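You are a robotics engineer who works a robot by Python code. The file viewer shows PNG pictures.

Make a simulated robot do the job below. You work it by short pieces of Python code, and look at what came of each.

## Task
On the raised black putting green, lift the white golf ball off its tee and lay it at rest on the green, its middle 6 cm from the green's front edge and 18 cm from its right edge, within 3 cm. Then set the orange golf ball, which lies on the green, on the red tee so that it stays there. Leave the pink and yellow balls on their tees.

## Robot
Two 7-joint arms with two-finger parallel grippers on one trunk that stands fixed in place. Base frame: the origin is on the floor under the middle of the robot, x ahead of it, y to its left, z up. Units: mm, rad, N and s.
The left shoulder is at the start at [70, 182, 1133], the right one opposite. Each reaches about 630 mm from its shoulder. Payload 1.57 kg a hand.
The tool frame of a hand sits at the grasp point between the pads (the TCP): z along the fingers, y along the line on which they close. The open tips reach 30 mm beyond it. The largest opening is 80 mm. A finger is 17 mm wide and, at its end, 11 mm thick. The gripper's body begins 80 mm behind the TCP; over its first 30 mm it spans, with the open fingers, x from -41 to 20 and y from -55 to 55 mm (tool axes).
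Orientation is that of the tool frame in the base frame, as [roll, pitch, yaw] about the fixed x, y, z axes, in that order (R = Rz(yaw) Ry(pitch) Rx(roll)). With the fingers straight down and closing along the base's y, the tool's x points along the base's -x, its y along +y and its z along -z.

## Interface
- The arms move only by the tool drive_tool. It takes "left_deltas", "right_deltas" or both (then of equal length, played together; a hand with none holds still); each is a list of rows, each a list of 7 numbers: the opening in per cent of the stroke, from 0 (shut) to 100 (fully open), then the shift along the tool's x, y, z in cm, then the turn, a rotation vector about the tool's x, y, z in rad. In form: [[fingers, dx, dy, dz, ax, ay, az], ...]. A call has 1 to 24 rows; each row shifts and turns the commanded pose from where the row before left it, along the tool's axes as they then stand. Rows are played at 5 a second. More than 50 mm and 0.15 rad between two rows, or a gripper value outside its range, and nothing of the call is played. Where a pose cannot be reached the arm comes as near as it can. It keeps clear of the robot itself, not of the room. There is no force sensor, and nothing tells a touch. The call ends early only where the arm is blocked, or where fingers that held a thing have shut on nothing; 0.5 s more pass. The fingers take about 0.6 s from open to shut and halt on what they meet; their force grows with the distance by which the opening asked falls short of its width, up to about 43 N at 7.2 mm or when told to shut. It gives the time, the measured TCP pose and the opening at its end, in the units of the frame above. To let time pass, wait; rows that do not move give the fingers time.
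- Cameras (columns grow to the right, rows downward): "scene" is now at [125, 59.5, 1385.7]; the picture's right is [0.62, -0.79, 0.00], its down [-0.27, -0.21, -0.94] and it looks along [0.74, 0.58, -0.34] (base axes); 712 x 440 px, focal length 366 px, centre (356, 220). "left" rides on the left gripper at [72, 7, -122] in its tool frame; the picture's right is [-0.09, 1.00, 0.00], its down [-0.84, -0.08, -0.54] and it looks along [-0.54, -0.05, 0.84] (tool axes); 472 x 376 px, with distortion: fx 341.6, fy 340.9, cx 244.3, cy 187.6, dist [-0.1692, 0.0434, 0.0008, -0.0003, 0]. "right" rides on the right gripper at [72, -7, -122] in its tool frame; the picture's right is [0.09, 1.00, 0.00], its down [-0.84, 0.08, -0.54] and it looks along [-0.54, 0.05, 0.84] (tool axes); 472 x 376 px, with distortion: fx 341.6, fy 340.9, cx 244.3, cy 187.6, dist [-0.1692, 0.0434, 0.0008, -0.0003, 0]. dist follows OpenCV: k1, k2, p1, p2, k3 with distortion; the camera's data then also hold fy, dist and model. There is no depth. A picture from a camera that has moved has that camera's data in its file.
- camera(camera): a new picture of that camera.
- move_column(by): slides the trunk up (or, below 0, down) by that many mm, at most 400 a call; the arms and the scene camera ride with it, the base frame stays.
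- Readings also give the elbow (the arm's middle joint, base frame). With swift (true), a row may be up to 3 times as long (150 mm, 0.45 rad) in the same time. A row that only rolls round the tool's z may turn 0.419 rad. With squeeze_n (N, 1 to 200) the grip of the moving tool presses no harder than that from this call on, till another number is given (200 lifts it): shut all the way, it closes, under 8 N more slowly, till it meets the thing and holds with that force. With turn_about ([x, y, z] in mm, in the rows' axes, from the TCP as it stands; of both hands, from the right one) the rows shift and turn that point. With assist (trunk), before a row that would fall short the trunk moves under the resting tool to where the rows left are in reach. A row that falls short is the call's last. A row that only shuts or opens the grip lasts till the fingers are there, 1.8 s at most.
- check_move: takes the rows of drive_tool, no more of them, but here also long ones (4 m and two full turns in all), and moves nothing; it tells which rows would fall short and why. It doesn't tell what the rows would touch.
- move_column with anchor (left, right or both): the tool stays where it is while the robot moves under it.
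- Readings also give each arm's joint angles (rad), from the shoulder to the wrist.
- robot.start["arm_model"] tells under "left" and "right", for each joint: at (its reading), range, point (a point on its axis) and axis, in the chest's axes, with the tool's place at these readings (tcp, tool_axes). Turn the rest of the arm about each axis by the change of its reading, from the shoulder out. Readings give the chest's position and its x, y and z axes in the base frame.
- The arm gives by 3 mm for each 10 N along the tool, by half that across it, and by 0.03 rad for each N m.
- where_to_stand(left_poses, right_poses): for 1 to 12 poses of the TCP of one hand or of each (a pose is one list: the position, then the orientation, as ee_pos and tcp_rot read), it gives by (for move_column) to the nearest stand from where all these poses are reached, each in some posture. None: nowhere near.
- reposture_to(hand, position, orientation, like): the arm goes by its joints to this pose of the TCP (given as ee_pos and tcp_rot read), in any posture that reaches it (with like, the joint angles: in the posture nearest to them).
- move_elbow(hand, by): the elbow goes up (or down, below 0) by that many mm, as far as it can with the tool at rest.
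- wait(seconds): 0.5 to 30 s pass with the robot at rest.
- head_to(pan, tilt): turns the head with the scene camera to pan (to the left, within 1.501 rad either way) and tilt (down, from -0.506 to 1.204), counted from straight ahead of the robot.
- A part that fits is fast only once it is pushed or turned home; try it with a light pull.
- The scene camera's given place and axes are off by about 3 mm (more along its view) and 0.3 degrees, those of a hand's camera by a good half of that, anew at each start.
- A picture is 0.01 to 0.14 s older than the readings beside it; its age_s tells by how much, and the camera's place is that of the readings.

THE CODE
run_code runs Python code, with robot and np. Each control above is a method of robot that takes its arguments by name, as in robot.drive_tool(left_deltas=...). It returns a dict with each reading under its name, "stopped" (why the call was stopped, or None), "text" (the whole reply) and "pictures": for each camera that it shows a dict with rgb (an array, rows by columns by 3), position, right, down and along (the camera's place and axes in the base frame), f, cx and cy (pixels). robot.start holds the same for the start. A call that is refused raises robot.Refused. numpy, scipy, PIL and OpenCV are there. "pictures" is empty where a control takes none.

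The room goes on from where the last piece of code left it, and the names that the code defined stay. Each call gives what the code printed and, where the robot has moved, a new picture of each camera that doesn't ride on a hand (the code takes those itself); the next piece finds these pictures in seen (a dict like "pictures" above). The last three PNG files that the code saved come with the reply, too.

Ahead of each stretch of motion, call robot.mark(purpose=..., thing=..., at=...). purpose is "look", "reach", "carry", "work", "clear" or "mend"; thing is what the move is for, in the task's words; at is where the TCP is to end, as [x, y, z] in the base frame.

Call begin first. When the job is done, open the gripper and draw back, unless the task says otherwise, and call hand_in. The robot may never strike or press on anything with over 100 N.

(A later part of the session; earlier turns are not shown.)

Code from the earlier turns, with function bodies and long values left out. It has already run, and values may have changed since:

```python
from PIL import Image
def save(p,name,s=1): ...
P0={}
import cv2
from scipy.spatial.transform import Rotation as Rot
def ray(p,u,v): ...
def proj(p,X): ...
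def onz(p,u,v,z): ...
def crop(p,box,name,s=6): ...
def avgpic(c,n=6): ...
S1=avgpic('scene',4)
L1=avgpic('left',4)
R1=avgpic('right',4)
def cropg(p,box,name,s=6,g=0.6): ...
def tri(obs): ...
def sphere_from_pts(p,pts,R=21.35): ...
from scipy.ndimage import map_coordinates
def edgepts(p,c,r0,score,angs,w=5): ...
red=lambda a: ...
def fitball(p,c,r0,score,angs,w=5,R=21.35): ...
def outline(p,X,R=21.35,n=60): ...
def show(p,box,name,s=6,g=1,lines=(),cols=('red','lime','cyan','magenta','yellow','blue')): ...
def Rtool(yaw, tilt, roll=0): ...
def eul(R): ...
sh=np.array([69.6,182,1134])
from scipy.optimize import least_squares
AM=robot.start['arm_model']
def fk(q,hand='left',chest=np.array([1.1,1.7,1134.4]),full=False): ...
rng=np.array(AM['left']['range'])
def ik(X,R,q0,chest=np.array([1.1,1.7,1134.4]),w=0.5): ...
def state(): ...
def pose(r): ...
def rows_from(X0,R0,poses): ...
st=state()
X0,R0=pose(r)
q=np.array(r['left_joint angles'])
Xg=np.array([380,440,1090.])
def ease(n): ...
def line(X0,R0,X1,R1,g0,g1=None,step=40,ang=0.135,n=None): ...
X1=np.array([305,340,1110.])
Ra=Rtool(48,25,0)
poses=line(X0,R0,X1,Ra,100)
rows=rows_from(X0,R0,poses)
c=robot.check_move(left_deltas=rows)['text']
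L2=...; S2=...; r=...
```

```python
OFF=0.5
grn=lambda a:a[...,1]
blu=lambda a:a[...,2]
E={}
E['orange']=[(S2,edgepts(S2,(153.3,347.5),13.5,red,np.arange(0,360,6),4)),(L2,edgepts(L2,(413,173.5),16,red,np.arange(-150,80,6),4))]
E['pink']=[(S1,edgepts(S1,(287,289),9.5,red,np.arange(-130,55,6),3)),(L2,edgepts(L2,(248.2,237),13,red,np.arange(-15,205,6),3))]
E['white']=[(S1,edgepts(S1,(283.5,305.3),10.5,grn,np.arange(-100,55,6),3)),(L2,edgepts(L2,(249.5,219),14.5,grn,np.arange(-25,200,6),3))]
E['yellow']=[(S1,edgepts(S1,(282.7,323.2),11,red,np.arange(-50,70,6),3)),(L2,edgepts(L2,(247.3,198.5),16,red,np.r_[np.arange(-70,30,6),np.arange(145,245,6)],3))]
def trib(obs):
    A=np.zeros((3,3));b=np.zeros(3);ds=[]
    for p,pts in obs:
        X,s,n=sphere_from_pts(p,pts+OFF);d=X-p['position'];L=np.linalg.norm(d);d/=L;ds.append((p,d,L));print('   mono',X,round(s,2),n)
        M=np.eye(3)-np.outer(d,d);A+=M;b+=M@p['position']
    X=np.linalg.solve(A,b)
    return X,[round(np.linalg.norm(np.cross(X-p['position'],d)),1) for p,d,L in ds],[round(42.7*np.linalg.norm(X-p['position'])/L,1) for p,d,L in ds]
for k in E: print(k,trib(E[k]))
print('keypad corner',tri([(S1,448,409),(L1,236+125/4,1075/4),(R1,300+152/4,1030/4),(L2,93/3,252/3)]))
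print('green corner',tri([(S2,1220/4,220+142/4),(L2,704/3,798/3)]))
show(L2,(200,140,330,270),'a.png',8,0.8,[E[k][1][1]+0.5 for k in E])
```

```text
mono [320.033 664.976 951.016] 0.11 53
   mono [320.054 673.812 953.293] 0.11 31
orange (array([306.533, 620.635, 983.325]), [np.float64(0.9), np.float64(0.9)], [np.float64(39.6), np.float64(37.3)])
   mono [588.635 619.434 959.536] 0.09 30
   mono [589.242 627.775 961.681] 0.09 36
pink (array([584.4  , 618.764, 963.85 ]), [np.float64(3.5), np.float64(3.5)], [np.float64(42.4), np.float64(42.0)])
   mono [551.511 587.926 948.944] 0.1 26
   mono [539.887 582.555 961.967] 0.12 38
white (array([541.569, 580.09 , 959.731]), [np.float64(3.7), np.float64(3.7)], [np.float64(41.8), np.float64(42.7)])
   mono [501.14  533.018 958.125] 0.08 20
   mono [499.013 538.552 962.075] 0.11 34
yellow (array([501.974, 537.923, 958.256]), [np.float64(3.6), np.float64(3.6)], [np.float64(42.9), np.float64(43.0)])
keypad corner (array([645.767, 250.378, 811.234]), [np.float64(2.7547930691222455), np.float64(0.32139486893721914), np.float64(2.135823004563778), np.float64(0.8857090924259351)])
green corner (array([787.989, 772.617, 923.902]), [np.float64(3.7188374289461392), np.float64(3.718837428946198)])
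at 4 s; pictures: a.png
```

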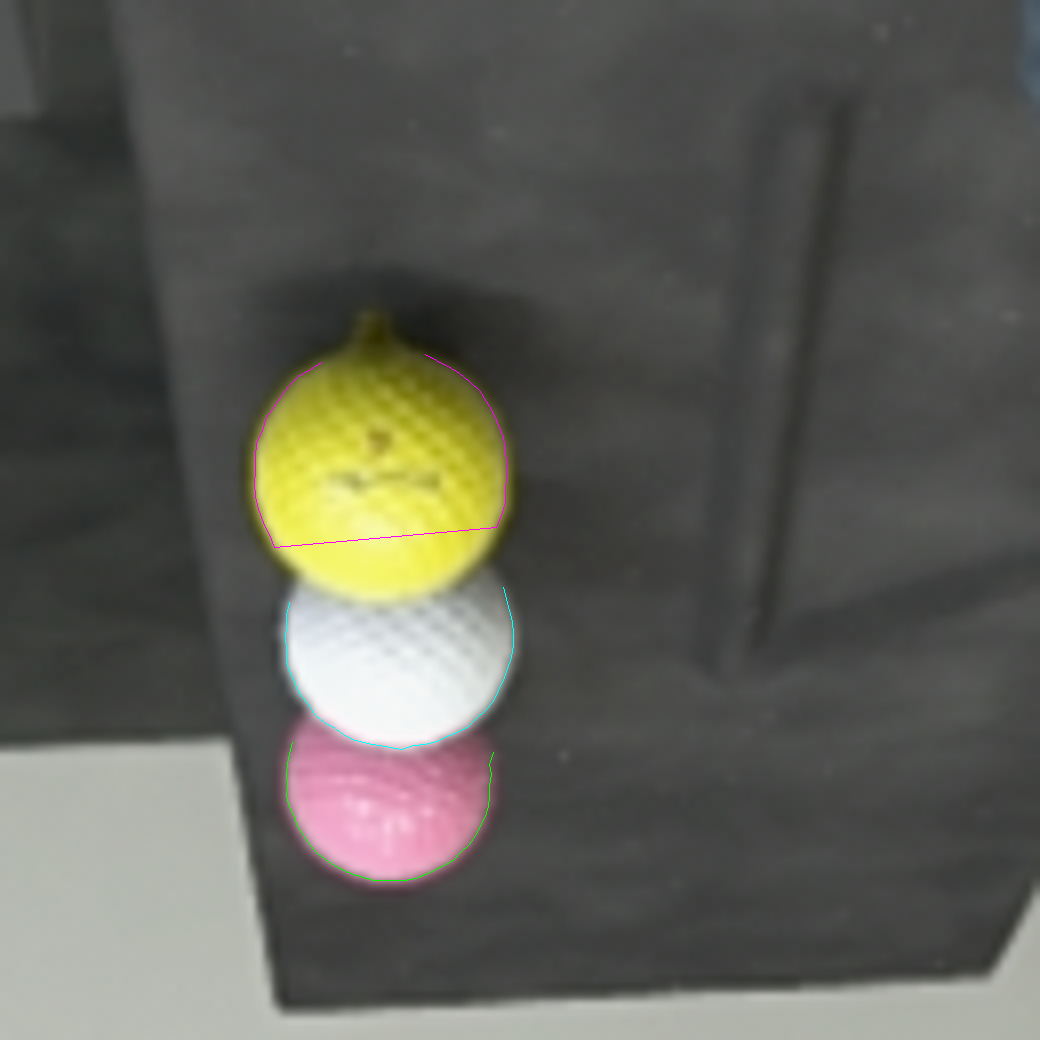

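```python
X0,R0=pose(r)
W=np.array([541,582,960.])
def path_to(Xg,yaw,tilt,roll=-180,n=12):
    ps=[]
    Rg=Rtool(yaw,tilt,roll);Xp=Xg-Rg[:,2]*80
    for s in np.linspace(0,1,n+1)[1:]:
        ps.append((100,X0+(Xp-X0)*s,Rtool(48+(yaw-48)*s,25+(tilt-25)*s,roll*s)))
    for d in [-60,-40,-30,-25,-20,-15,-10,-5,0]:
        ps.append((100,Xg+Rg[:,2]*d,Rg))
    return ps
for tilt in [55,60,65,70]:
    Rg=Rtool(46,tilt,-180)
    dz=1133-(W-Rg[:,2]*225)[2]
    ps=path_to(W+[0,0,dz],46,tilt)
    print(tilt,round(dz),[round(np.linalg.norm(X-R[:,2]*210-[70,182,1133])) for g,X,R in ps[12:]])
    print(robot.check_move(left_deltas=rows_from(X0,R0,ps))['text'])
for q4 in [0.035,0.1,0.2,0.3,0.4,0.5,0.6,0.7,0.8,0.9]:
    pts=fk([1.5,0.7,0,q4,0,0,0],full=True)[2];print(q4,np.linalg.norm(pts[5]-pts[1]).round(1))
```

```text
55 44 [399, 415, 423, 427, 431, 435, 439, 443, 447]
left hand would fall short: row 15, 16, 17, 18, 19, 20, 21 (row 15: joint 1 at its end (1 is at the shoulder); short by 10.0 mm and 0.0 rad; no clear posture reaches the last pose from here; with assist the robot looks for a place from which the rows are in reach)
60 60 [387, 403, 412, 416, 420, 424, 429, 433, 437]
left hand would fall short: row 17, 18, 19, 20, 21 (row 17: joint 1 at its end (1 is at the shoulder); short by 7.0 mm and 0.0 rad; no clear posture reaches the last pose from here; with assist the robot looks for a place from which the rows are in reach)
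65 78 [376, 393, 402, 407, 411, 415, 420, 424, 429]
left hand would fall short: row 18, 19, 20, 21 (row 18: joint 1 at its end (1 is at the shoulder); short by 3.0 mm and 0.0 rad; no clear posture reaches the last pose from here; with assist the robot looks for a place from which the rows are in reach)
70 96 [367, 385, 394, 399, 403, 408, 413, 417, 422]
left hand would fall short: row 20, 21 (row 20: joint 1 at its end (1 is at the shoulder); short by 6.0 mm and 0.0 rad; another posture of the arm reaches the last pose; with assist the robot looks for a place from which the rows are in reach)
0.035 420.8
0.1 421.7
0.2 422.4
0.3 422.0
0.4 420.6
0.5 418.1
0.6 414.5
0.7 410.0
0.8 404.4
0.9 397.8
at 4 s; pictures: scene
```

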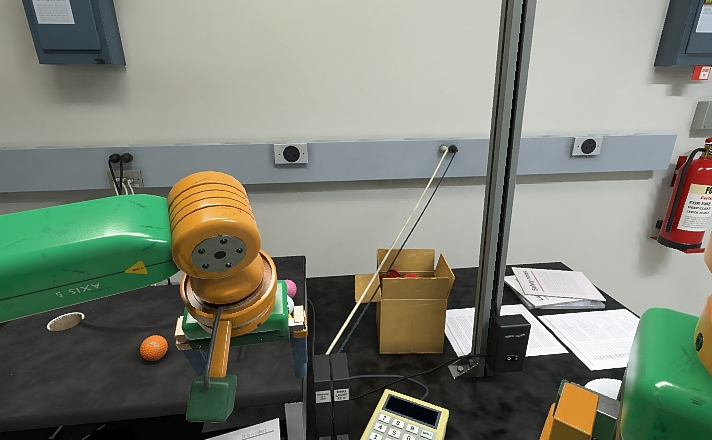

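```python
qn=np.array(r['left_joint angles'])
Rg=Rtool(46,65,-180)
Xpre=W-Rg[:,2]*120+[0,0,80]
print(Xpre)
for q1 in [0.8,1.1,1.4,1.7]:
    q0=np.array([q1,1.2,-1.3,1.5,-1.0,1.0,1.0])
    def f(q):
        x,R=fk(q);return np.r_[x-Xpre,200*Rot.from_matrix(R@Rg.T).as_rotvec(),100*(q[0]-q1)]
    s=least_squares(f,q0,bounds=(rng[:,0],rng[:,1]));q=s.x
    print(q,np.linalg.norm(s.fun).round(2),fk(q,full=True)[2][3])
    for t in np.linspace(0,1,6):
        x,R,pts=fk(qn+(q-qn)*t,full=True);print('    ',x.round(),R[:,2],pts[3].round(),pts[5].round())
print(L2['position'],X0+R0@np.array([72,7,-122]))
print(L1['position'],np.array([220.6, 245.9, 1162.3])+Rot.from_euler('xyz',[-3.139, -0.002, -3.141]).apply([72,7,-122]))
def ortho(p,z,o=np.array([425,405.]),ang=46,rngs=((-80,400),(-60,460)),s=2,g=0.6):
    f=np.array([np.cos(np.radians(ang)),np.sin(np.radians(ang))]);l=np.array([-f[1],f[0]])
    dd=np.arange(rngs[0][1],rngs[0][0],-1/s);ll=np.arange(rngs[1][1],rngs[1][0],-1/s)
    LL,DD=np.meshgrid(ll,dd)
    X=np.c_[(o+DD.reshape(-1,1)*f+LL.reshape(-1,1)*l),np.full(DD.size,z)]
    uv=(proj(p,X)-0.5).reshape(*DD.shape,2).astype('float32')
    im=cv2.remap(np.asarray(p['rgb']),uv[...,0],uv[...,1],cv2.INTER_CUBIC)
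    return (255*(im/255.)**g).astype('uint8')
Image.fromarray(ortho(L2,928)).save('a.png');Image.fromarray(ortho(S2,928)).save('b.png')
```

```text
[ 465.451  503.767 1090.714]
[ 0.8    1.119 -0.276  1.599 -2.791  1.359  0.801] 0.0 [ 156.925  375.909 1079.494]
     [ 301.  337. 1114.] [ 0.283  0.318 -0.905] [  59.  352. 1273.] [ 242.  270. 1304.]
     [ 338.  394. 1124.] [ 0.462  0.356 -0.812] [  58.  379. 1231.] [ 242.  320. 1295.]
     [ 368.  447. 1122.] [ 0.565  0.423 -0.708] [  69.  395. 1186.] [ 249.  358. 1271.]
     [ 396.  486. 1111.] [ 0.61   0.503 -0.612] [  90.  400. 1143.] [ 268.  381. 1239.]
     [ 428.  506. 1097.] [ 0.624  0.582 -0.522] [ 121.  394. 1107.] [ 297.  384. 1207.]
     [ 465.  504. 1091.] [ 0.63   0.652 -0.423] [ 157.  376. 1079.] [ 333.  367. 1179.]
[ 1.1    1.302 -0.779  1.599 -2.641  1.266  1.013] 0.0 [ 141.983  388.466 1115.301]
     [ 301.  337. 1114.] [ 0.283  0.318 -0.905] [  59.  352. 1273.] [ 242.  270. 1304.]
     [ 328.  402. 1118.] [ 0.427  0.363 -0.828] [  51.  376. 1235.] [ 239.  326. 1292.]
     [ 351.  458. 1108.] [ 0.505  0.432 -0.747] [  56.  393. 1195.] [ 245.  367. 1265.]
     [ 379.  495. 1091.] [ 0.546  0.509 -0.665] [  75.  400. 1159.] [ 264.  389. 1231.]
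     [ 417.  511. 1081.] [ 0.58   0.586 -0.566] [ 105.  399. 1131.] [ 296.  388. 1200.]
     [ 465.  504. 1091.] [ 0.63   0.652 -0.423] [ 142.  388. 1115.] [ 333.  367. 1179.]
[ 1.4    1.352 -1.161  1.599 -2.584  1.219  1.099] 0.0 [ 137.548  390.811 1131.57 ]
     [ 301.  337. 1114.] [ 0.283  0.318 -0.905] [  59.  352. 1273.] [ 242.  270. 1304.]
     [ 321.  408. 1114.] [ 0.414  0.36  -0.836] [  44.  376. 1234.] [ 235.  333. 1290.]
     [ 340.  465. 1097.] [ 0.481  0.423 -0.768] [  48.  392. 1193.] [ 239.  377. 1258.]
     [ 369.  500. 1075.] [ 0.519  0.495 -0.697] [  68.  400. 1159.] [ 260.  396. 1222.]
     [ 413.  512. 1069.] [ 0.563  0.576 -0.593] [ 100.  400. 1137.] [ 295.  391. 1193.]
     [ 465.  504. 1091.] [ 0.63   0.652 -0.423] [ 138.  391. 1132.] [ 333.  367. 1179.]
[ 1.7    1.367 -1.522  1.599 -2.544  1.181  1.161] 0.0 [ 135.021  391.412 1143.836]
     [ 301.  337. 1114.] [ 0.283  0.318 -0.905] [  59.  352. 1273.] [ 242.  270. 1304.]
     [ 315.  414. 1110.] [ 0.405  0.352 -0.844] [  39.  377. 1231.] [ 230.  340. 1287.]
     [ 332.  470. 1084.] [ 0.465  0.402 -0.789] [  41.  393. 1188.] [ 234.  386. 1250.]
     [ 364.  500. 1058.] [ 0.504  0.467 -0.726] [  63.  401. 1154.] [ 258.  402. 1211.]
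     [ 412.  509. 1055.] [ 0.555  0.556 -0.619] [  98.  400. 1138.] [ 295.  392. 1185.]
     [ 465.  504. 1091.] [ 0.63   0.652 -0.423] [ 135.  391. 1144.] [ 333.  367. 1179.]
[ 220.   256.3 1193. ] [ 220.344  255.682 1191.759]
[ 147.5  252.3 1286.2] [ 148.84   253.174 1284.425]
at 4 s; pictures: a.png, b.png
```

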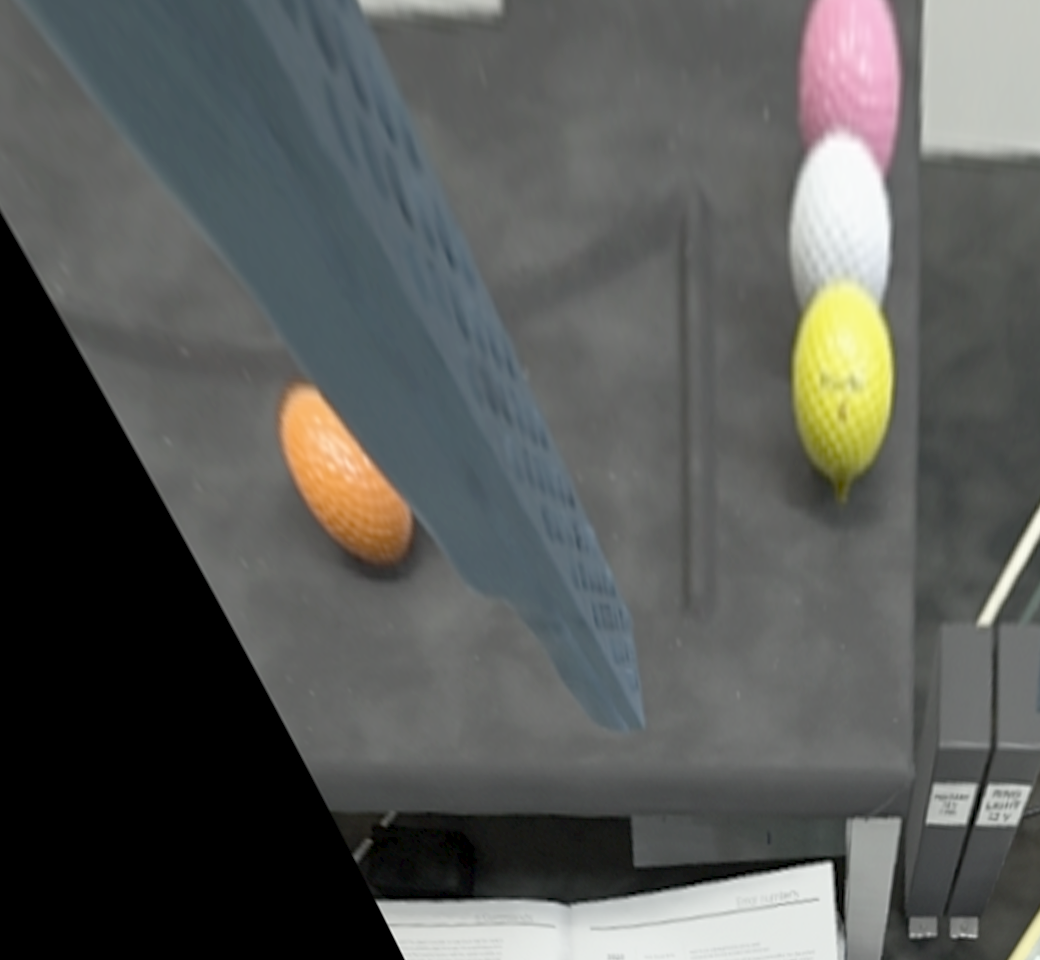

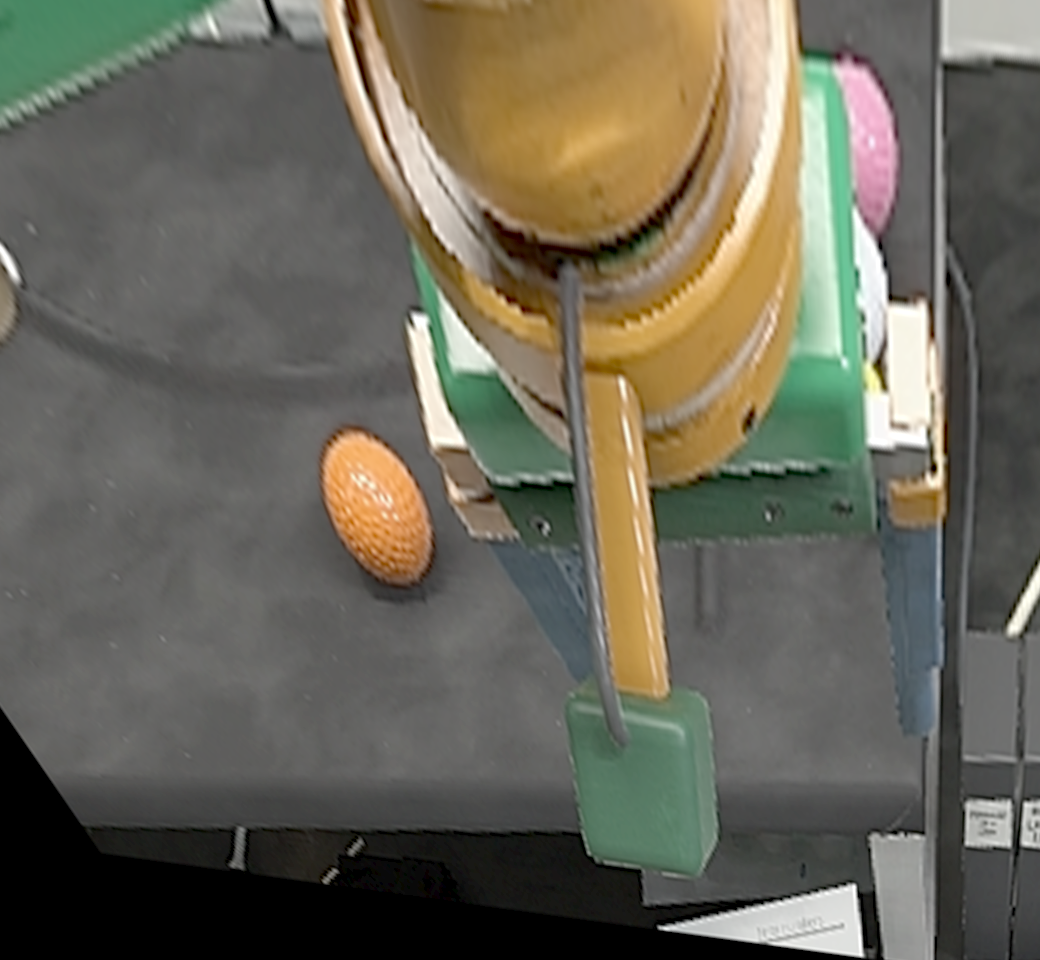

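```python
ch2=np.array([1.7,2,1133.3-80])
for nm,X,R in [('pre',W-Rg[:,2]*120,Rg),('grasp',W-Rg[:,2]*17,Rg),('lift',W-Rg[:,2]*17+[-10,-10,50],Rg),('place',np.array([335,575,958.]),Rtool(52,55,-180)),('orange',np.array([315,660,958.]),Rtool(60,55,-180))]:
  for ez in [-30,0,30,55]:
    q0=np.array([1.5,1.0,-1.3,1.0,-2.3,1.0,1.0])
    def f(q):
        x,Rr,pts=fk(q,chest=ch2,full=True);return np.r_[x-X,200*Rot.from_matrix(Rr@R.T).as_rotvec(),0.3*(pts[3][2]-ch2[2]-ez)]
    s=least_squares(f,q0);q=s.x
    print(nm,ez,q,np.linalg.norm(s.fun).round(2),fk(q,chest=ch2,full=True)[2][3].round())
```

```text
pre -30 [ 0.965  1.255 -0.58   1.603 -2.682  1.301  0.95 ] 0.0 [ 146.  386. 1023.]
pre 0 [ 1.462  1.359 -1.232  1.603 -2.573  1.215  1.11 ] 0.0 [ 137.  391. 1053.]
pre 30 [ 2.188  1.342 -2.105  1.603 -2.481  1.118  1.259] 0.0 [ 132.  391. 1083.]
pre 55 [ 2.536  1.25  -2.577  1.603 -2.413  1.028  1.382] 0.0 [ 131.  386. 1108.]
grasp -30 [ 1.254  0.842 -0.55   0.628 -2.848  0.771  0.543] 0.0 [ 223.  338. 1023.]
grasp 0 [ 1.567  0.956 -1.537  0.628 -2.357  0.645  0.864] 0.0 [ 214.  348. 1053.]
grasp 30 [ 1.886  0.86  -2.509  0.628 -1.842  0.44   1.094] 0.0 [ 221.  339. 1083.]
grasp 55 [ 1.972  0.615 -3.382  0.661 -0.918  0.167  0.974] 2.48 [ 240.  313. 1102.]
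lift -30 [ 1.243  0.787 -0.198  0.825 -3.028  1.012  0.361] 0.0 [ 226.  334. 1023.]
lift 0 [ 1.486  1.004 -1.035  0.825 -2.579  0.917  0.688] 0.0 [ 204.  356. 1053.]
lift 30 [ 1.841  1.033 -1.792  0.825 -2.266  0.783  0.891] 0.0 [ 197.  359. 1083.]
lift 55 [ 2.094  0.955 -2.385  0.825 -1.996  0.638  1.03 ] 0.0 [ 199.  352. 1108.]
place -30 [ 2.167  1.866 -1.88   1.754 -2.381  1.181  0.843] 0.0 [  38.  398. 1023.]
place 0 [ 1.614  1.848 -1.489  1.754 -2.31   1.062  0.972] 0.0 [  32.  399. 1053.]
place 30 [ 1.106  1.887 -1.14   1.754 -2.254  0.938  1.099] 0.0 [  31.  396. 1083.]
place 55 [ 0.778  1.953 -0.949  1.754 -2.219  0.829  1.21 ] 0.0 [  34.  392. 1108.]
orange -30 [ 2.617  1.775 -2.215  1.26  -2.385  1.059  0.609] 0.0 [  68.  400. 1023.]
orange 0 [ 1.664  1.719 -1.521  1.26  -2.229  0.924  0.754] 0.0 [  60.  402. 1053.]
orange 30 [ 0.792  1.783 -0.897  1.26  -2.087  0.779  0.883] 0.0 [  60.  400. 1083.]
orange 55 [ 0.397  1.882 -0.719  1.26  -1.967  0.643  0.985] 0.0 [  65.  395. 1108.]
at 4 s; pictures: none, as the robot has not moved
```

```python
robot.mark(purpose='reach',thing='white golf ball',at=Xpre.round().tolist())
r=robot.reposture_to(hand='left',position=Xpre.tolist(),orientation=eul(Rg).tolist(),like=[1.7,1.367,-1.522,1.599,-2.544,1.181,1.161])
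print(r['text'])
L3=avgpic('left',3);S3=avgpic('scene',3)
cropg(L3,(0,0,472,376),'a.png',3,0.8)
```

```text
time_s: 6.5
left_ee_pos: [466.0, 504.0, 1091.4]
left_tcp_rot: [3.138, -1.126, 0.814]
left_gripper_width: 80.3
left_joint angles: [1.632, 1.365, -1.422, 1.613, -2.546, 1.215, 1.143]
left_elbow: [137.9, 390.5, 1143.5]
right_ee_pos: [229.2, 13.2, 1209.7]
right_tcp_rot: [3.141, -0.003, -3.141]
right_gripper_width: 80.0
right_joint angles: [2.562, 0.002, -1.429, 1.129, -0.644, 2.011, -1.714]
right_elbow: [186.2, -162.1, 1317.7]
trunk travel left (down, up): [-771.0, 169.0]
chest position: [2.3, 2.3, 1132.9]
chest axes: [[1.0, 0.0, -0.0021], [0.0, 1.0, -0.0021], [0.0021, 0.0021, 1.0]]
head pan, tilt: [0.667, 0.351]
at 7 s; pictures: scene, a.png
```

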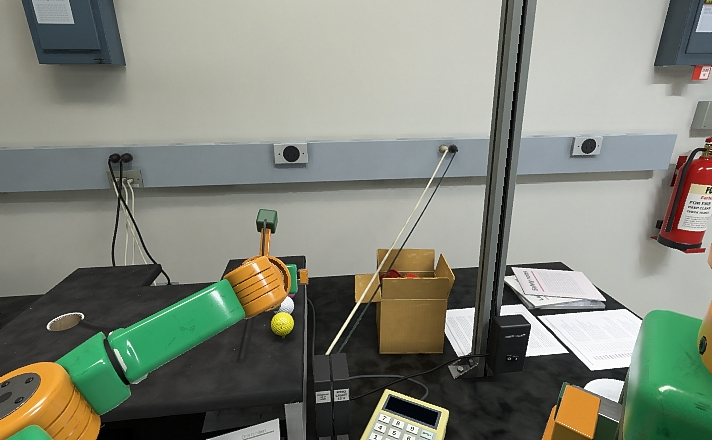

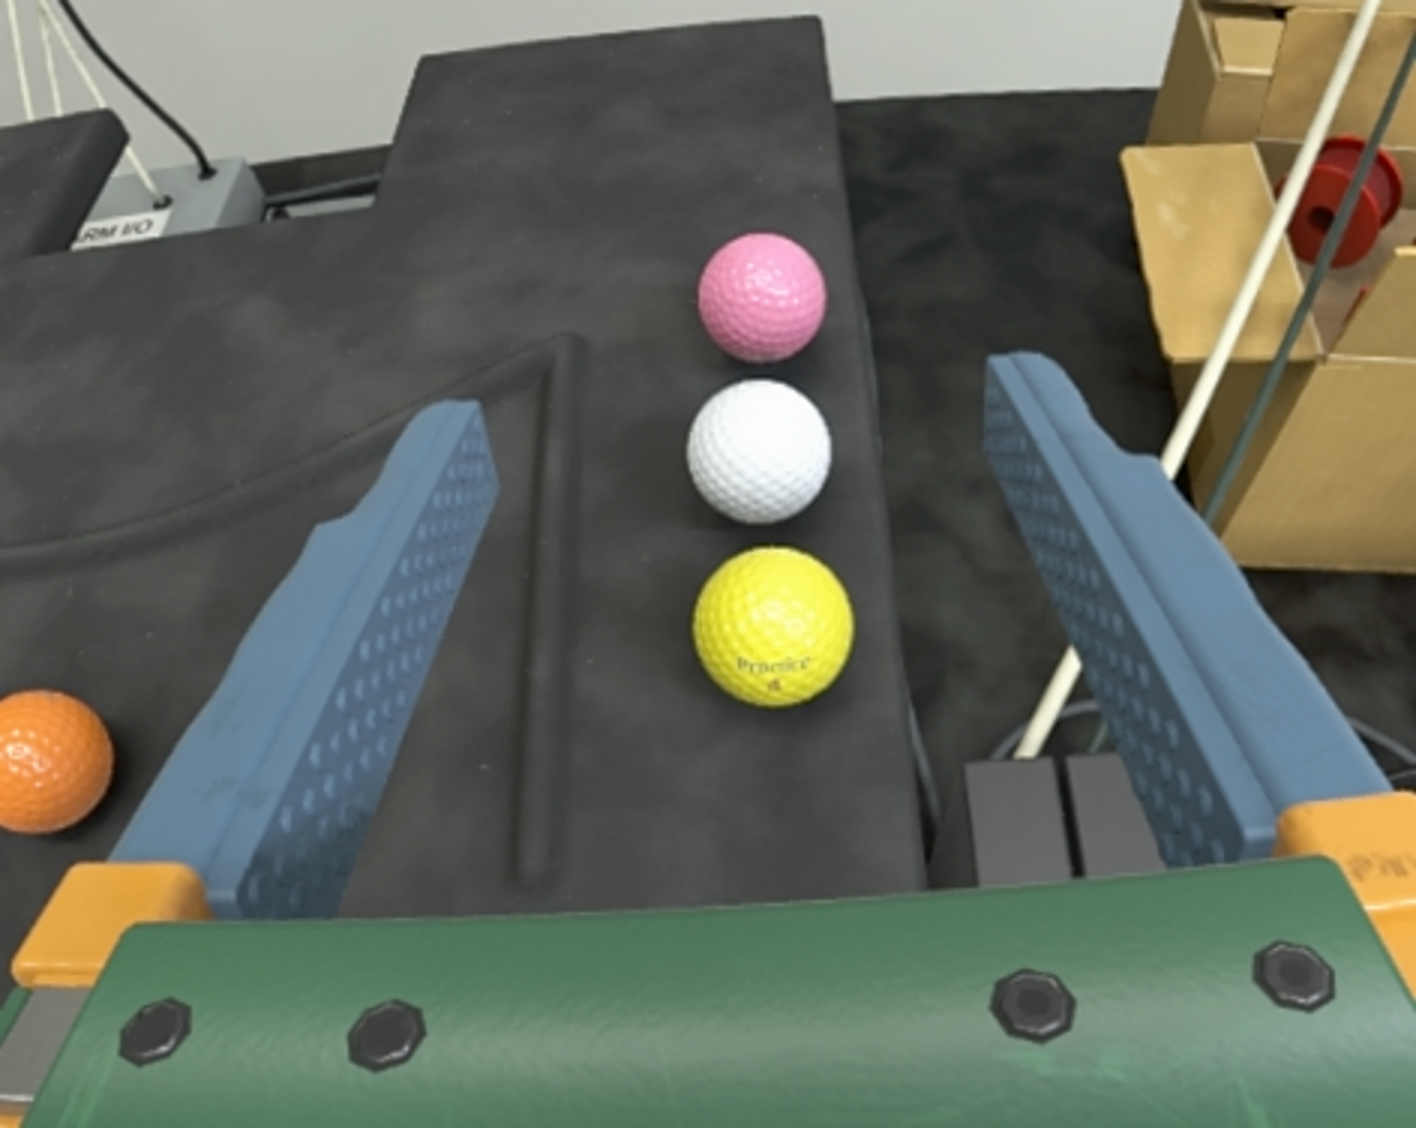

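```python
lin=lambda a:((a/255.)**2.2).sum(-1)
lum=lambda a:a@np.array([0.3,0.59,0.11])
def ballpts(p,c,r0,angs=np.arange(0,360,4),w=4,score=lum):
    pts=edgepts(p,c,r0,score,angs,w)
    return pts
E['pink'].append((L3,ballpts(L3,(253.7,98.5),21.3)))
E['white'].append((L3,ballpts(L3,(252.7,150),24)))
E['yellow'].append((L3,ballpts(L3,(257.3,208.3),26.7)))
E['yellow'].append((S3,ballpts(S3,(282,323.5),11.3,w=3)))
E['orange'].append((L3,ballpts(L3,(14.5,253.5),23.5,np.arange(-115,115,4))))
for k in E: print(k,trib(E[k]))
for k in E: print(k,'L only',trib([o for o in E[k] if 'dist' in o[0]]))
print('green corner',tri([(L3,820/3,16/3),(L2,704/3,798/3)]))
print('green corner2',tri([(L3,421/3,57/3),(L2,972/3,786/3)]))
Image.fromarray(ortho(L3,928)).save('a.png');Image.fromarray(ortho(S3,928)).save('b.png')
show(L3,(200,70,310,245),'c.png',6,1,[E[k][2][1]+0.5 for k in E])
```

```text
mono [320.033 664.976 951.016] 0.11 53
   mono [320.054 673.812 953.293] 0.11 31
   mono [325.503 677.776 952.538] 0.12 58
orange (array([323.41 , 681.957, 945.052]), [np.float64(5.2), np.float64(3.3), np.float64(2.0)], [np.float64(43.7), np.float64(43.7), np.float64(43.7)])
   mono [588.635 619.434 959.536] 0.09 30
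   mono [589.242 627.775 961.681] 0.09 36
   mono [592.659 628.319 963.87 ] 0.11 87
pink (array([600.169, 636.114, 952.324]), [np.float64(4.4), np.float64(3.6), np.float64(0.9)], [np.float64(43.8), np.float64(43.9), np.float64(44.6)])
   mono [551.511 587.926 948.944] 0.1 26
   mono [539.887 582.555 961.967] 0.12 38
   mono [544.007 583.879 964.005] 0.11 86
white (array([550.111, 589.966, 952.432]), [np.float64(4.1), np.float64(3.6), np.float64(0.5)], [np.float64(42.6), np.float64(44.0), np.float64(44.7)])
   mono [501.14  533.018 958.125] 0.08 20
   mono [499.013 538.552 962.075] 0.11 34
   mono [503.54  540.696 962.959] 0.13 90
   mono [498.601 530.119 960.926] 0.1 70
yellow (array([508.233, 544.539, 951.284]), [np.float64(2.7), np.float64(4.6), np.float64(0.9), np.float64(2.5)], [np.float64(43.6), np.float64(44.1), np.float64(44.7), np.float64(43.8)])
   mono [320.054 673.812 953.293] 0.11 31
   mono [325.503 677.776 952.538] 0.12 58
orange L only (array([322.931, 683.804, 946.865]), [np.float64(0.7), np.float64(0.7)], [np.float64(43.8), np.float64(43.7)])
   mono [589.242 627.775 961.681] 0.09 36
   mono [592.659 628.319 963.87 ] 0.11 87
pink L only (array([596.747, 633.976, 957.358]), [np.float64(1.0), np.float64(1.0)], [np.float64(43.5), np.float64(43.8)])
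   mono [539.887 582.555 961.967] 0.12 38
   mono [544.007 583.879 964.005] 0.11 86
white L only (array([546.921, 588.427, 957.303]), [np.float64(0.9), np.float64(0.9)], [np.float64(43.6), np.float64(43.9)])
   mono [499.013 538.552 962.075] 0.11 34
   mono [503.54  540.696 962.959] 0.13 90
yellow L only (array([504.919, 543.405, 957.612]), [np.float64(0.8), np.float64(0.8)], [np.float64(43.5), np.float64(43.6)])
green corner (array([804.505, 789.717, 917.898]), [np.float64(1.7096843612795716), np.float64(1.7096843612794268)])
green corner2 (array([648.803, 940.511, 920.158]), [np.float64(0.9689091230338593), np.float64(0.9689091230339005)])
at 7 s; pictures: a.png, b.png, c.png
```

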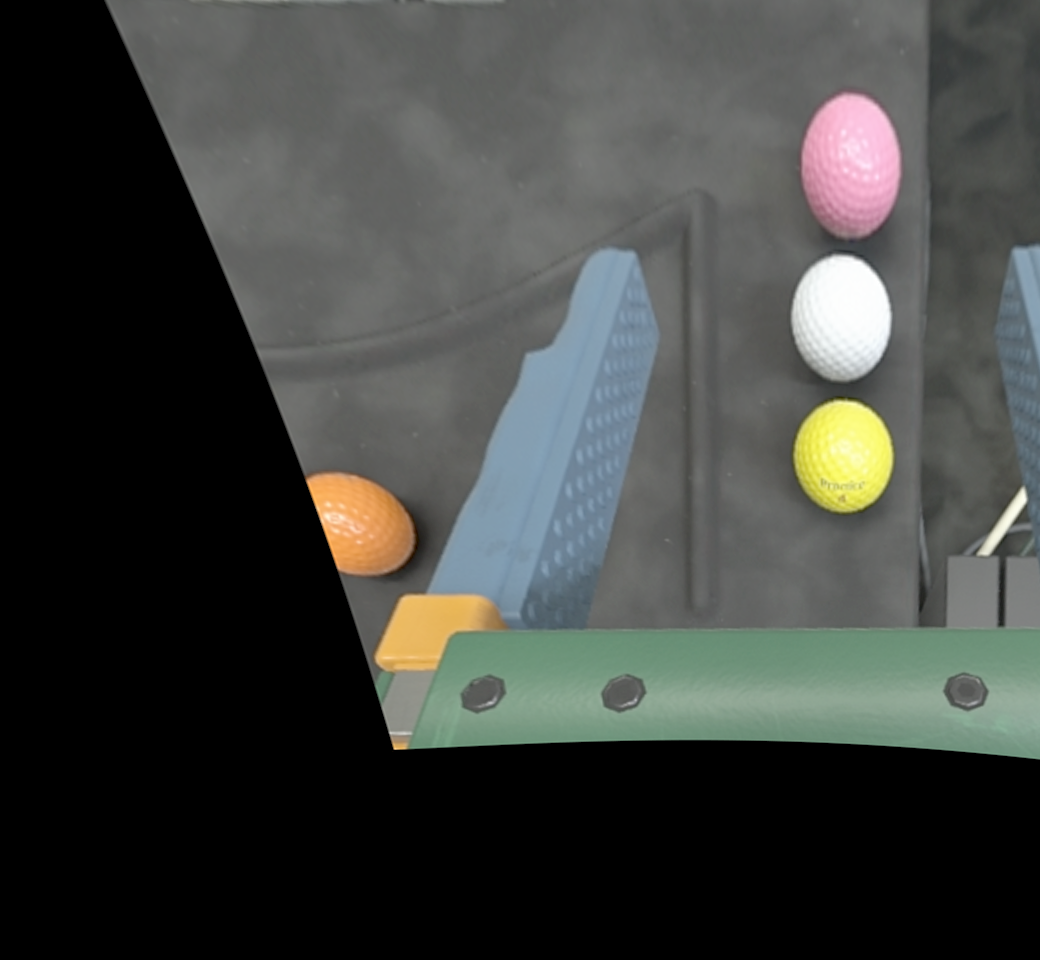

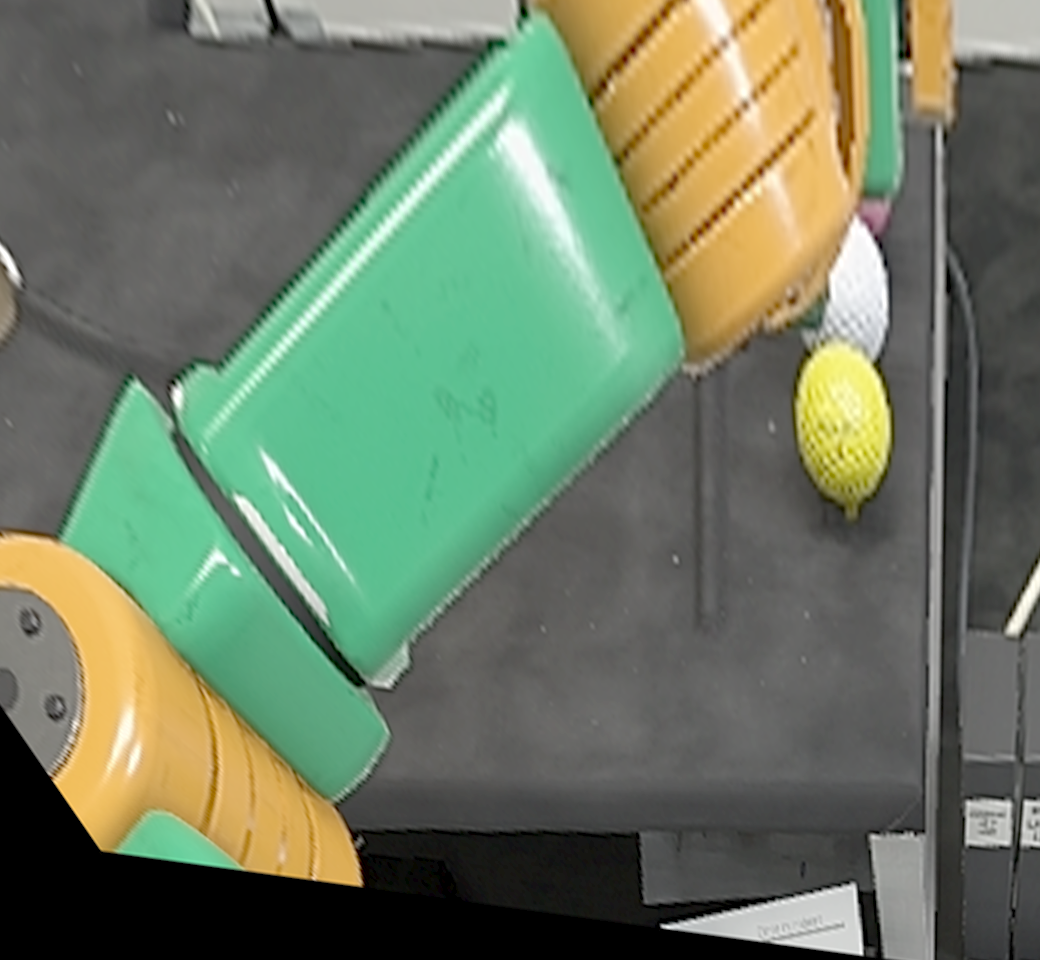

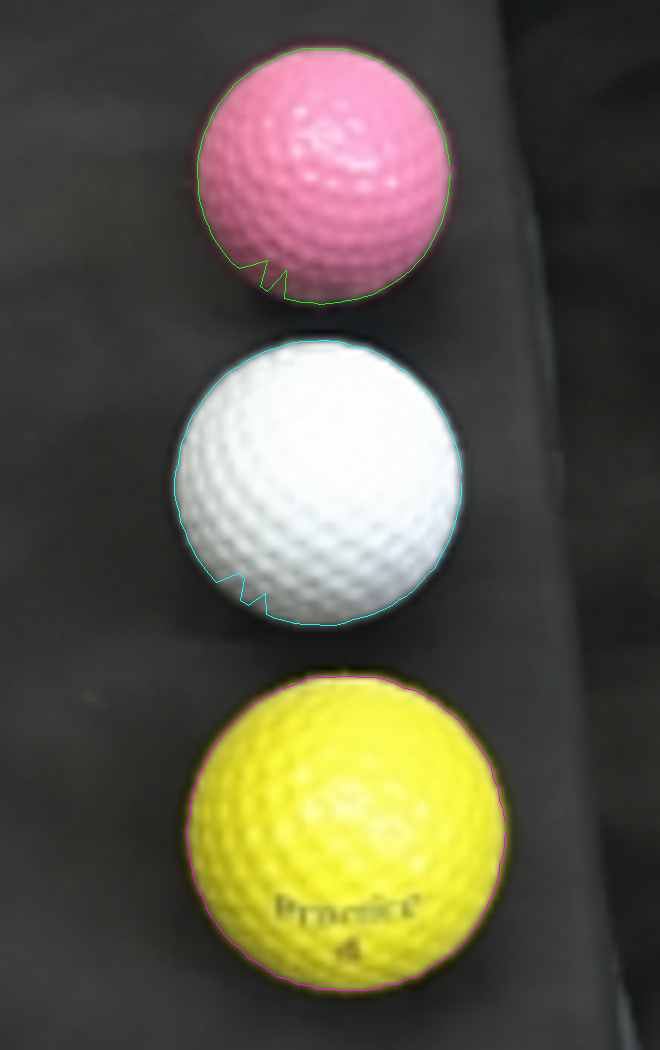

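```python
X0,R0=pose(r)
def tooled(p,X,R):
    q=dict(p);q['position']=R.T@(p['position']-X)
    for k in ['right','down','along']: q[k]=R.T@p[k]
    return q
T3=tooled(L3,X0,R0);print({k:T3[k] for k in ['position','right','down','along']})
T0=tooled(P0['left'],*pose(robot.start));print({k:T0[k] for k in ['position','right','down','along']})
print(robot.camera(camera='left').keys())
ls=[]
for sy in (-40.15,40.15):
    ls.append(proj(T0,np.array([[8.5,sy,z] for z in range(-40,31,10)]+[[-8.5,sy,z] for z in range(30,-41,-10)])))
show(L3,(60,120,180,320),'a.png',6,0.8,ls);show(L3,(315,105,445,305),'b.png',6,0.8,ls)
W=np.array([545,586,961.])
for tilt in [62,65,68,70]:
    Rg=Rtool(46,tilt,-180)
    dz=1133-(W-Rg[:,2]*225)[2]
    ps=[(100,W+[0,0,dz]+Rg[:,2]*d,Rg) for d in [-100,-70,-40,-30,-24,-21,-18,-15,-12,-9,-6,-3,0]]
    print(tilt,round(dz),[round(np.linalg.norm(X-R[:,2]*210-[71,183,1133])) for g,X,R in ps])
    print(robot.check_move(left_deltas=rows_from(X0,R0,ps))['text'])
```

```text
{'position': array([  71.043,    5.682, -120.994]), 'right': array([-0.093,  0.996, -0.002]), 'down': array([-0.838, -0.079, -0.54 ]), 'along': array([-0.538, -0.049,  0.842])}
{'position': array([  73.196,    6.022, -123.916]), 'right': array([-0.093,  0.996, -0.001]), 'down': array([-0.837, -0.079, -0.542]), 'along': array([-0.54 , -0.049,  0.84 ])}
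dict_keys(['stopped', 'text', 'taken', 'pictures'])
62 66 [353, 378, 403, 412, 417, 420, 422, 425, 428, 430, 433, 435, 438]
left hand would fall short: row 9 (row 9: the arm is stretched; short by 4.0 mm and 0.0 rad; no clear posture reaches the last pose from here; with assist the robot looks for a place from which the rows are in reach)
65 77 [346, 371, 397, 406, 412, 414, 417, 420, 422, 425, 428, 430, 433]
every row is in reach
68 88 [339, 365, 392, 401, 407, 410, 412, 415, 418, 421, 423, 426, 429]
every row is in reach
70 95 [335, 362, 389, 398, 404, 407, 409, 412, 415, 418, 421, 423, 426]
every row is in reach
at 7 s; pictures: scene, a.png, b.png
```

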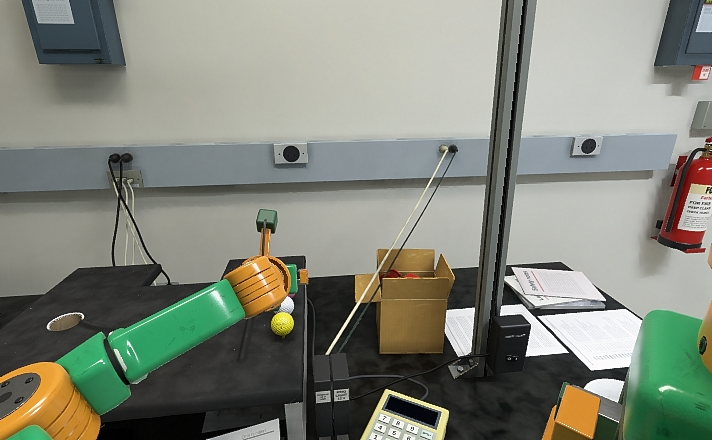

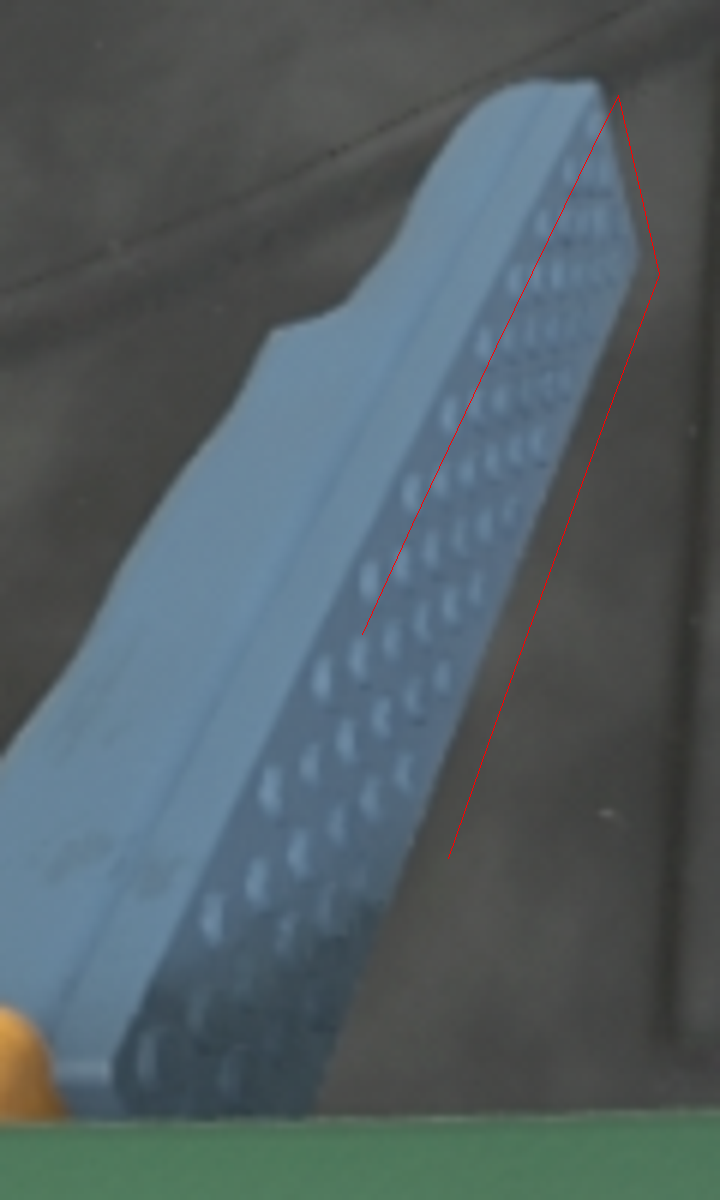

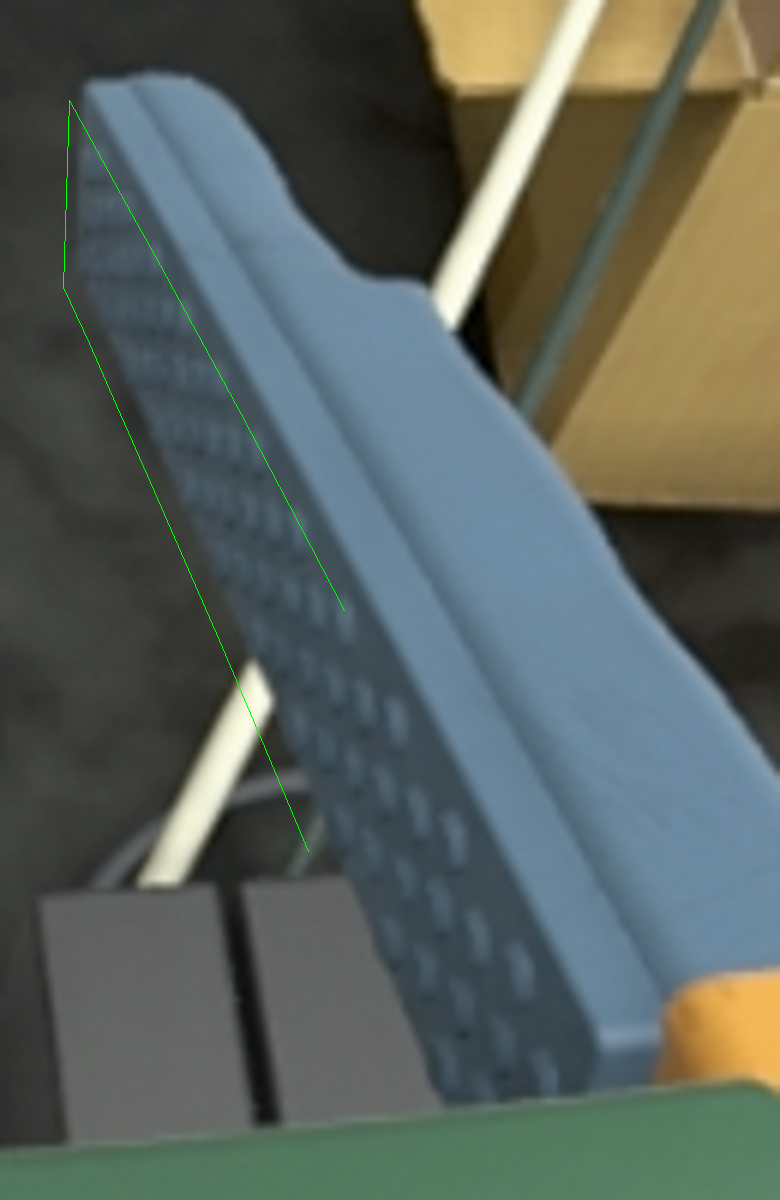

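```python
print(L3['position'],L3['along'],r['left_ee_pos'])
robot.mark(purpose='reach',thing='white golf ball',at=[466,504,1011])
r=robot.move_column(by=-80)
print(r['text'])
L4=avgpic('left',3);S4=avgpic('scene',3)
X0,R0=pose(r);T4=tooled(L4,X0,R0);print({k:T4[k] for k in ['position','right','down','along']})
print(L4['position'],L4['along'])
cropg(L4,(0,0,472,376),'a.png',3,0.8)
```

```text
[ 415.8  443.2 1207.6] [ 0.33   0.415 -0.848] [466.0, 504.0, 1091.4]
time_s: 8.1
left_ee_pos: [465.8, 503.8, 1010.9]
left_tcp_rot: [3.14, -1.127, 0.808]
left_gripper_width: 80.3
left_joint angles: [1.641, 1.37, -1.436, 1.614, -2.545, 1.21, 1.143]
left_elbow: [135.2, 391.6, 1058.7]
right_ee_pos: [227.3, 13.3, 1129.7]
right_tcp_rot: [3.14, -0.003, -3.141]
right_gripper_width: 80.0
right_joint angles: [2.562, 0.003, -1.431, 1.131, -0.642, 2.009, -1.714]
right_elbow: [186.8, -160.1, 1239.2]
trunk travel left (down, up): [-691.0, 249.0]
chest position: [2.3, 0.6, 1053.3]
chest axes: [[1.0, 0.0, -0.0018], [0.0, 1.0, -0.0021], [0.0018, 0.0021, 1.0]]
head pan, tilt: [0.667, 0.351]
{'position': array([  72.924,    5.835, -122.124]), 'right': array([-0.092,  0.996, -0.002]), 'down': array([-0.837, -0.078, -0.541]), 'along': array([-0.539, -0.048,  0.841])}
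[ 415.3  442.8 1129.2] [ 0.331  0.414 -0.848]
at 8 s; pictures: scene, a.png
```

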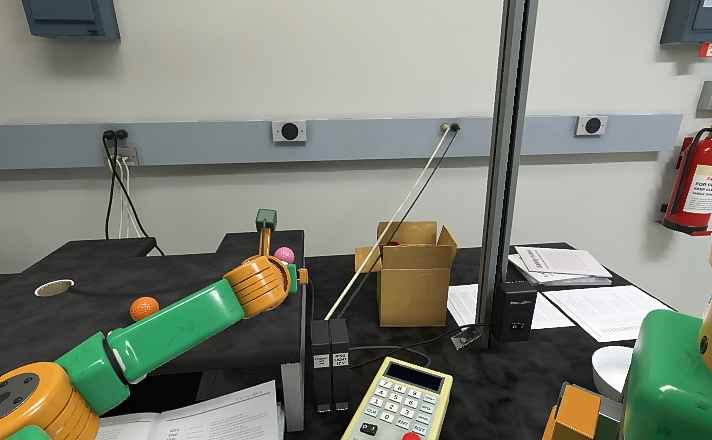

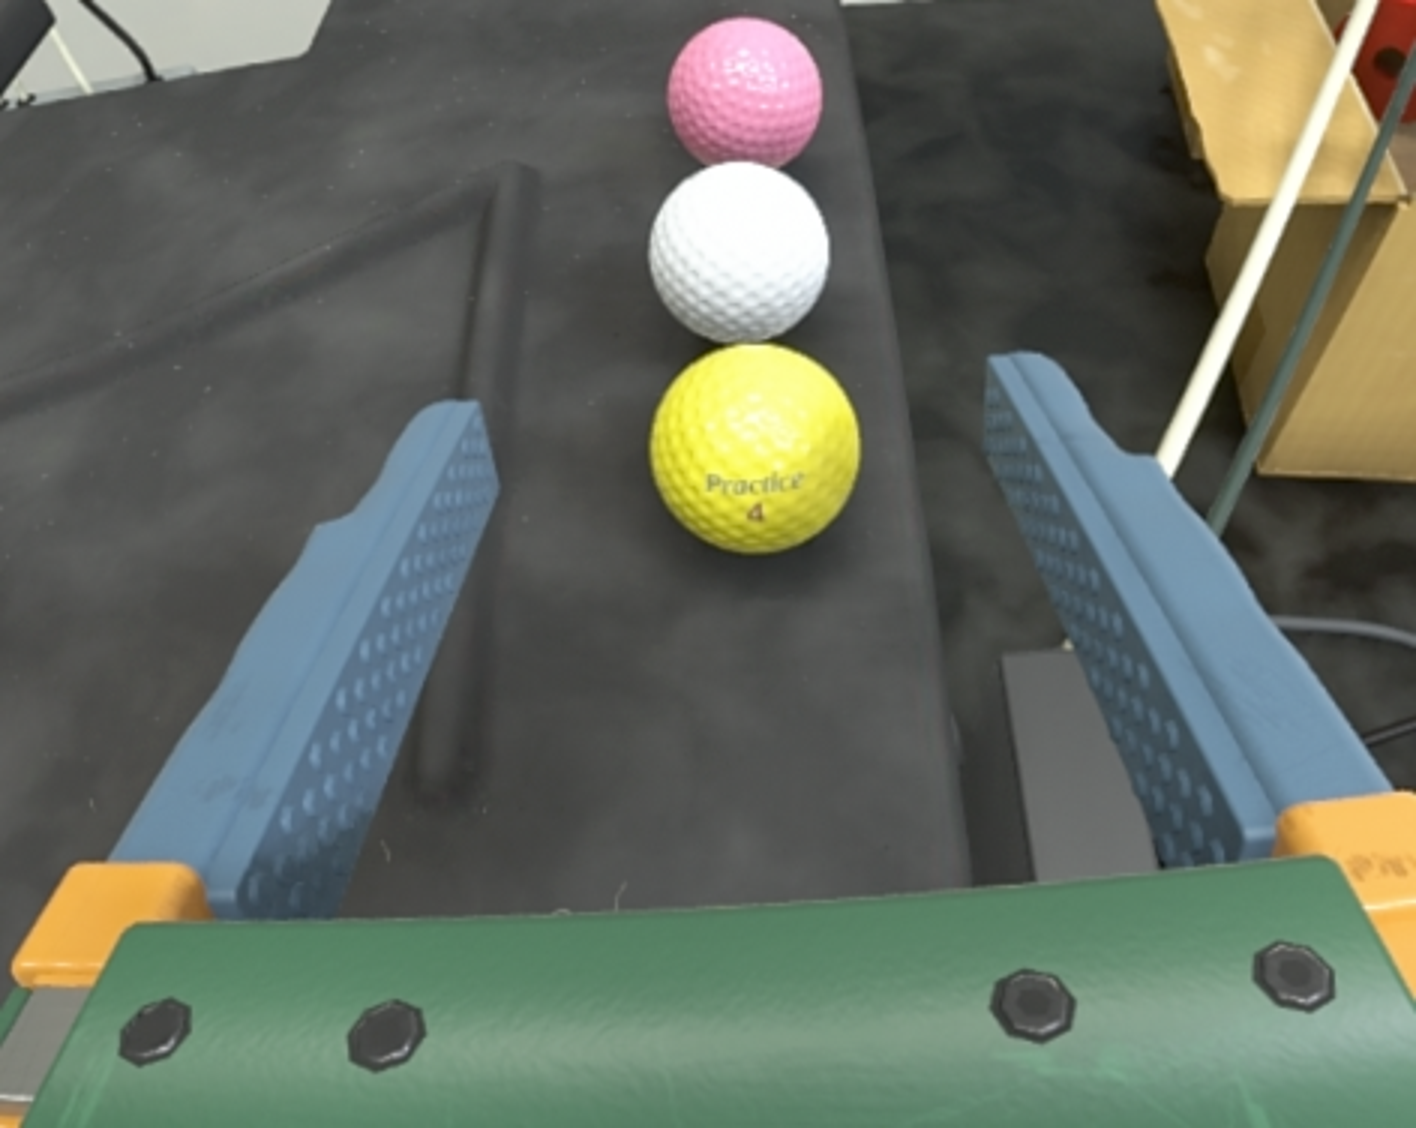

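```python
CAMP=np.array([72.3,6.6,-122.3])
M=np.array([[-0.0925,0.9957,-0.0015],[-0.8372,-0.0786,-0.5412],[-0.5390,-0.0488,0.8409]]);u_,_,vt=np.linalg.svd(M);M=u_@vt
def tcam(p):
    q=dict(p);q['position']=CAMP;q['right'],q['down'],q['along']=M;return q
def fit_near(p,X,angs=np.arange(0,360,3),w=3.5,score=lum,it=2):
    img=cv2.GaussianBlur(score(np.asarray(p['rgb']).astype(float)),(0,0),0.5)
    for k in range(it):
        o=outline(p,X,n=361)-0.5;c=o[:-1].mean(0)
        A=np.degrees(np.arctan2(o[:,1]-c[1],o[:,0]-c[0]))%360
        pts=[]
        for a in angs:
            q=o[np.argmin(np.abs((A-a+180)%360-180))];d=(q-c)/np.linalg.norm(q-c)
            ww=w if k==0 else 2
            t=np.arange(-ww,ww,0.1);uv=q+t[:,None]*d
            if uv.min()<1 or uv[:,0].max()>img.shape[1]-2 or uv[:,1].max()>img.shape[0]-2: continue
            s=map_coordinates(img,[uv[:,1],uv[:,0]],order=3);g=np.abs(np.gradient(s));pts.append(uv[np.argmax(g)]+0.5)
        X,sd,n=sphere_from_pts(p,np.array(pts))
    return X,sd,n,np.array(pts)
def guess(p,u,v,rad):
    return sphere_from_pts(p,[(u+rad*np.cos(a),v+rad*np.sin(a)) for a in np.linspace(0,6.28,12)])[0] if False else p['position']+ray(p,u,v)*21.35/np.sin(np.arccos(ray(p,u-rad,v)@ray(p,u+rad,v))/2)
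B4={}
ls=[]
for k,(u,v,rad) in {'pink':(745,95,77),'white':(739,252,90),'yellow':(755,449,105)}.items():
    t=tcam(L4);X,sd,n,pts=fit_near(t,guess(t,u/3,v/3,rad/3));B4[k]=X;ls.append(outline(t,X))
    print(k,X,round(sd,2),n,X0+R0@X)
    print('   tri',trib([E[k][1],E[k][2],(L4,pts-0.5)]))
show(L4,(190,0,310,195),'a.png',6,1,ls)
```

```text
pink [ 32.401   6.697 179.31 ] 0.1 100 [592.345 626.092 963.176]
   mono [589.242 627.775 961.681] 0.09 36
   mono [592.659 628.319 963.87 ] 0.11 87
   mono [592.198 626.744 963.584] 0.1 100
   tri (array([597.268, 633.682, 957.532]), [np.float64(1.5), np.float64(0.5), np.float64(1.2)], [np.float64(43.5), np.float64(43.8), np.float64(44.2)])
white [  4.275   2.176 120.229] 0.11 109 [543.802 581.983 963.14 ]
   mono [539.887 582.555 961.967] 0.12 38
   mono [544.007 583.879 964.005] 0.11 86
   mono [543.646 582.653 963.562] 0.11 109
   tri (array([547.478, 588.295, 957.278]), [np.float64(1.4), np.float64(0.5), np.float64(1.0)], [np.float64(43.6), np.float64(43.9), np.float64(44.3)])
yellow [-21.635   2.756  66.787] 0.12 120 [503.124 538.708 962.686]
   mono [499.013 538.552 962.075] 0.11 34
   mono [503.54  540.696 962.959] 0.13 90
   mono [502.953 539.387 963.141] 0.12 119
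   tri (array([505.281, 543.184, 957.544]), [np.float64(1.2), np.float64(0.4), np.float64(0.8)], [np.float64(43.5), np.float64(43.7), np.float64(44.1)])
at 8 s; pictures: a.png
```

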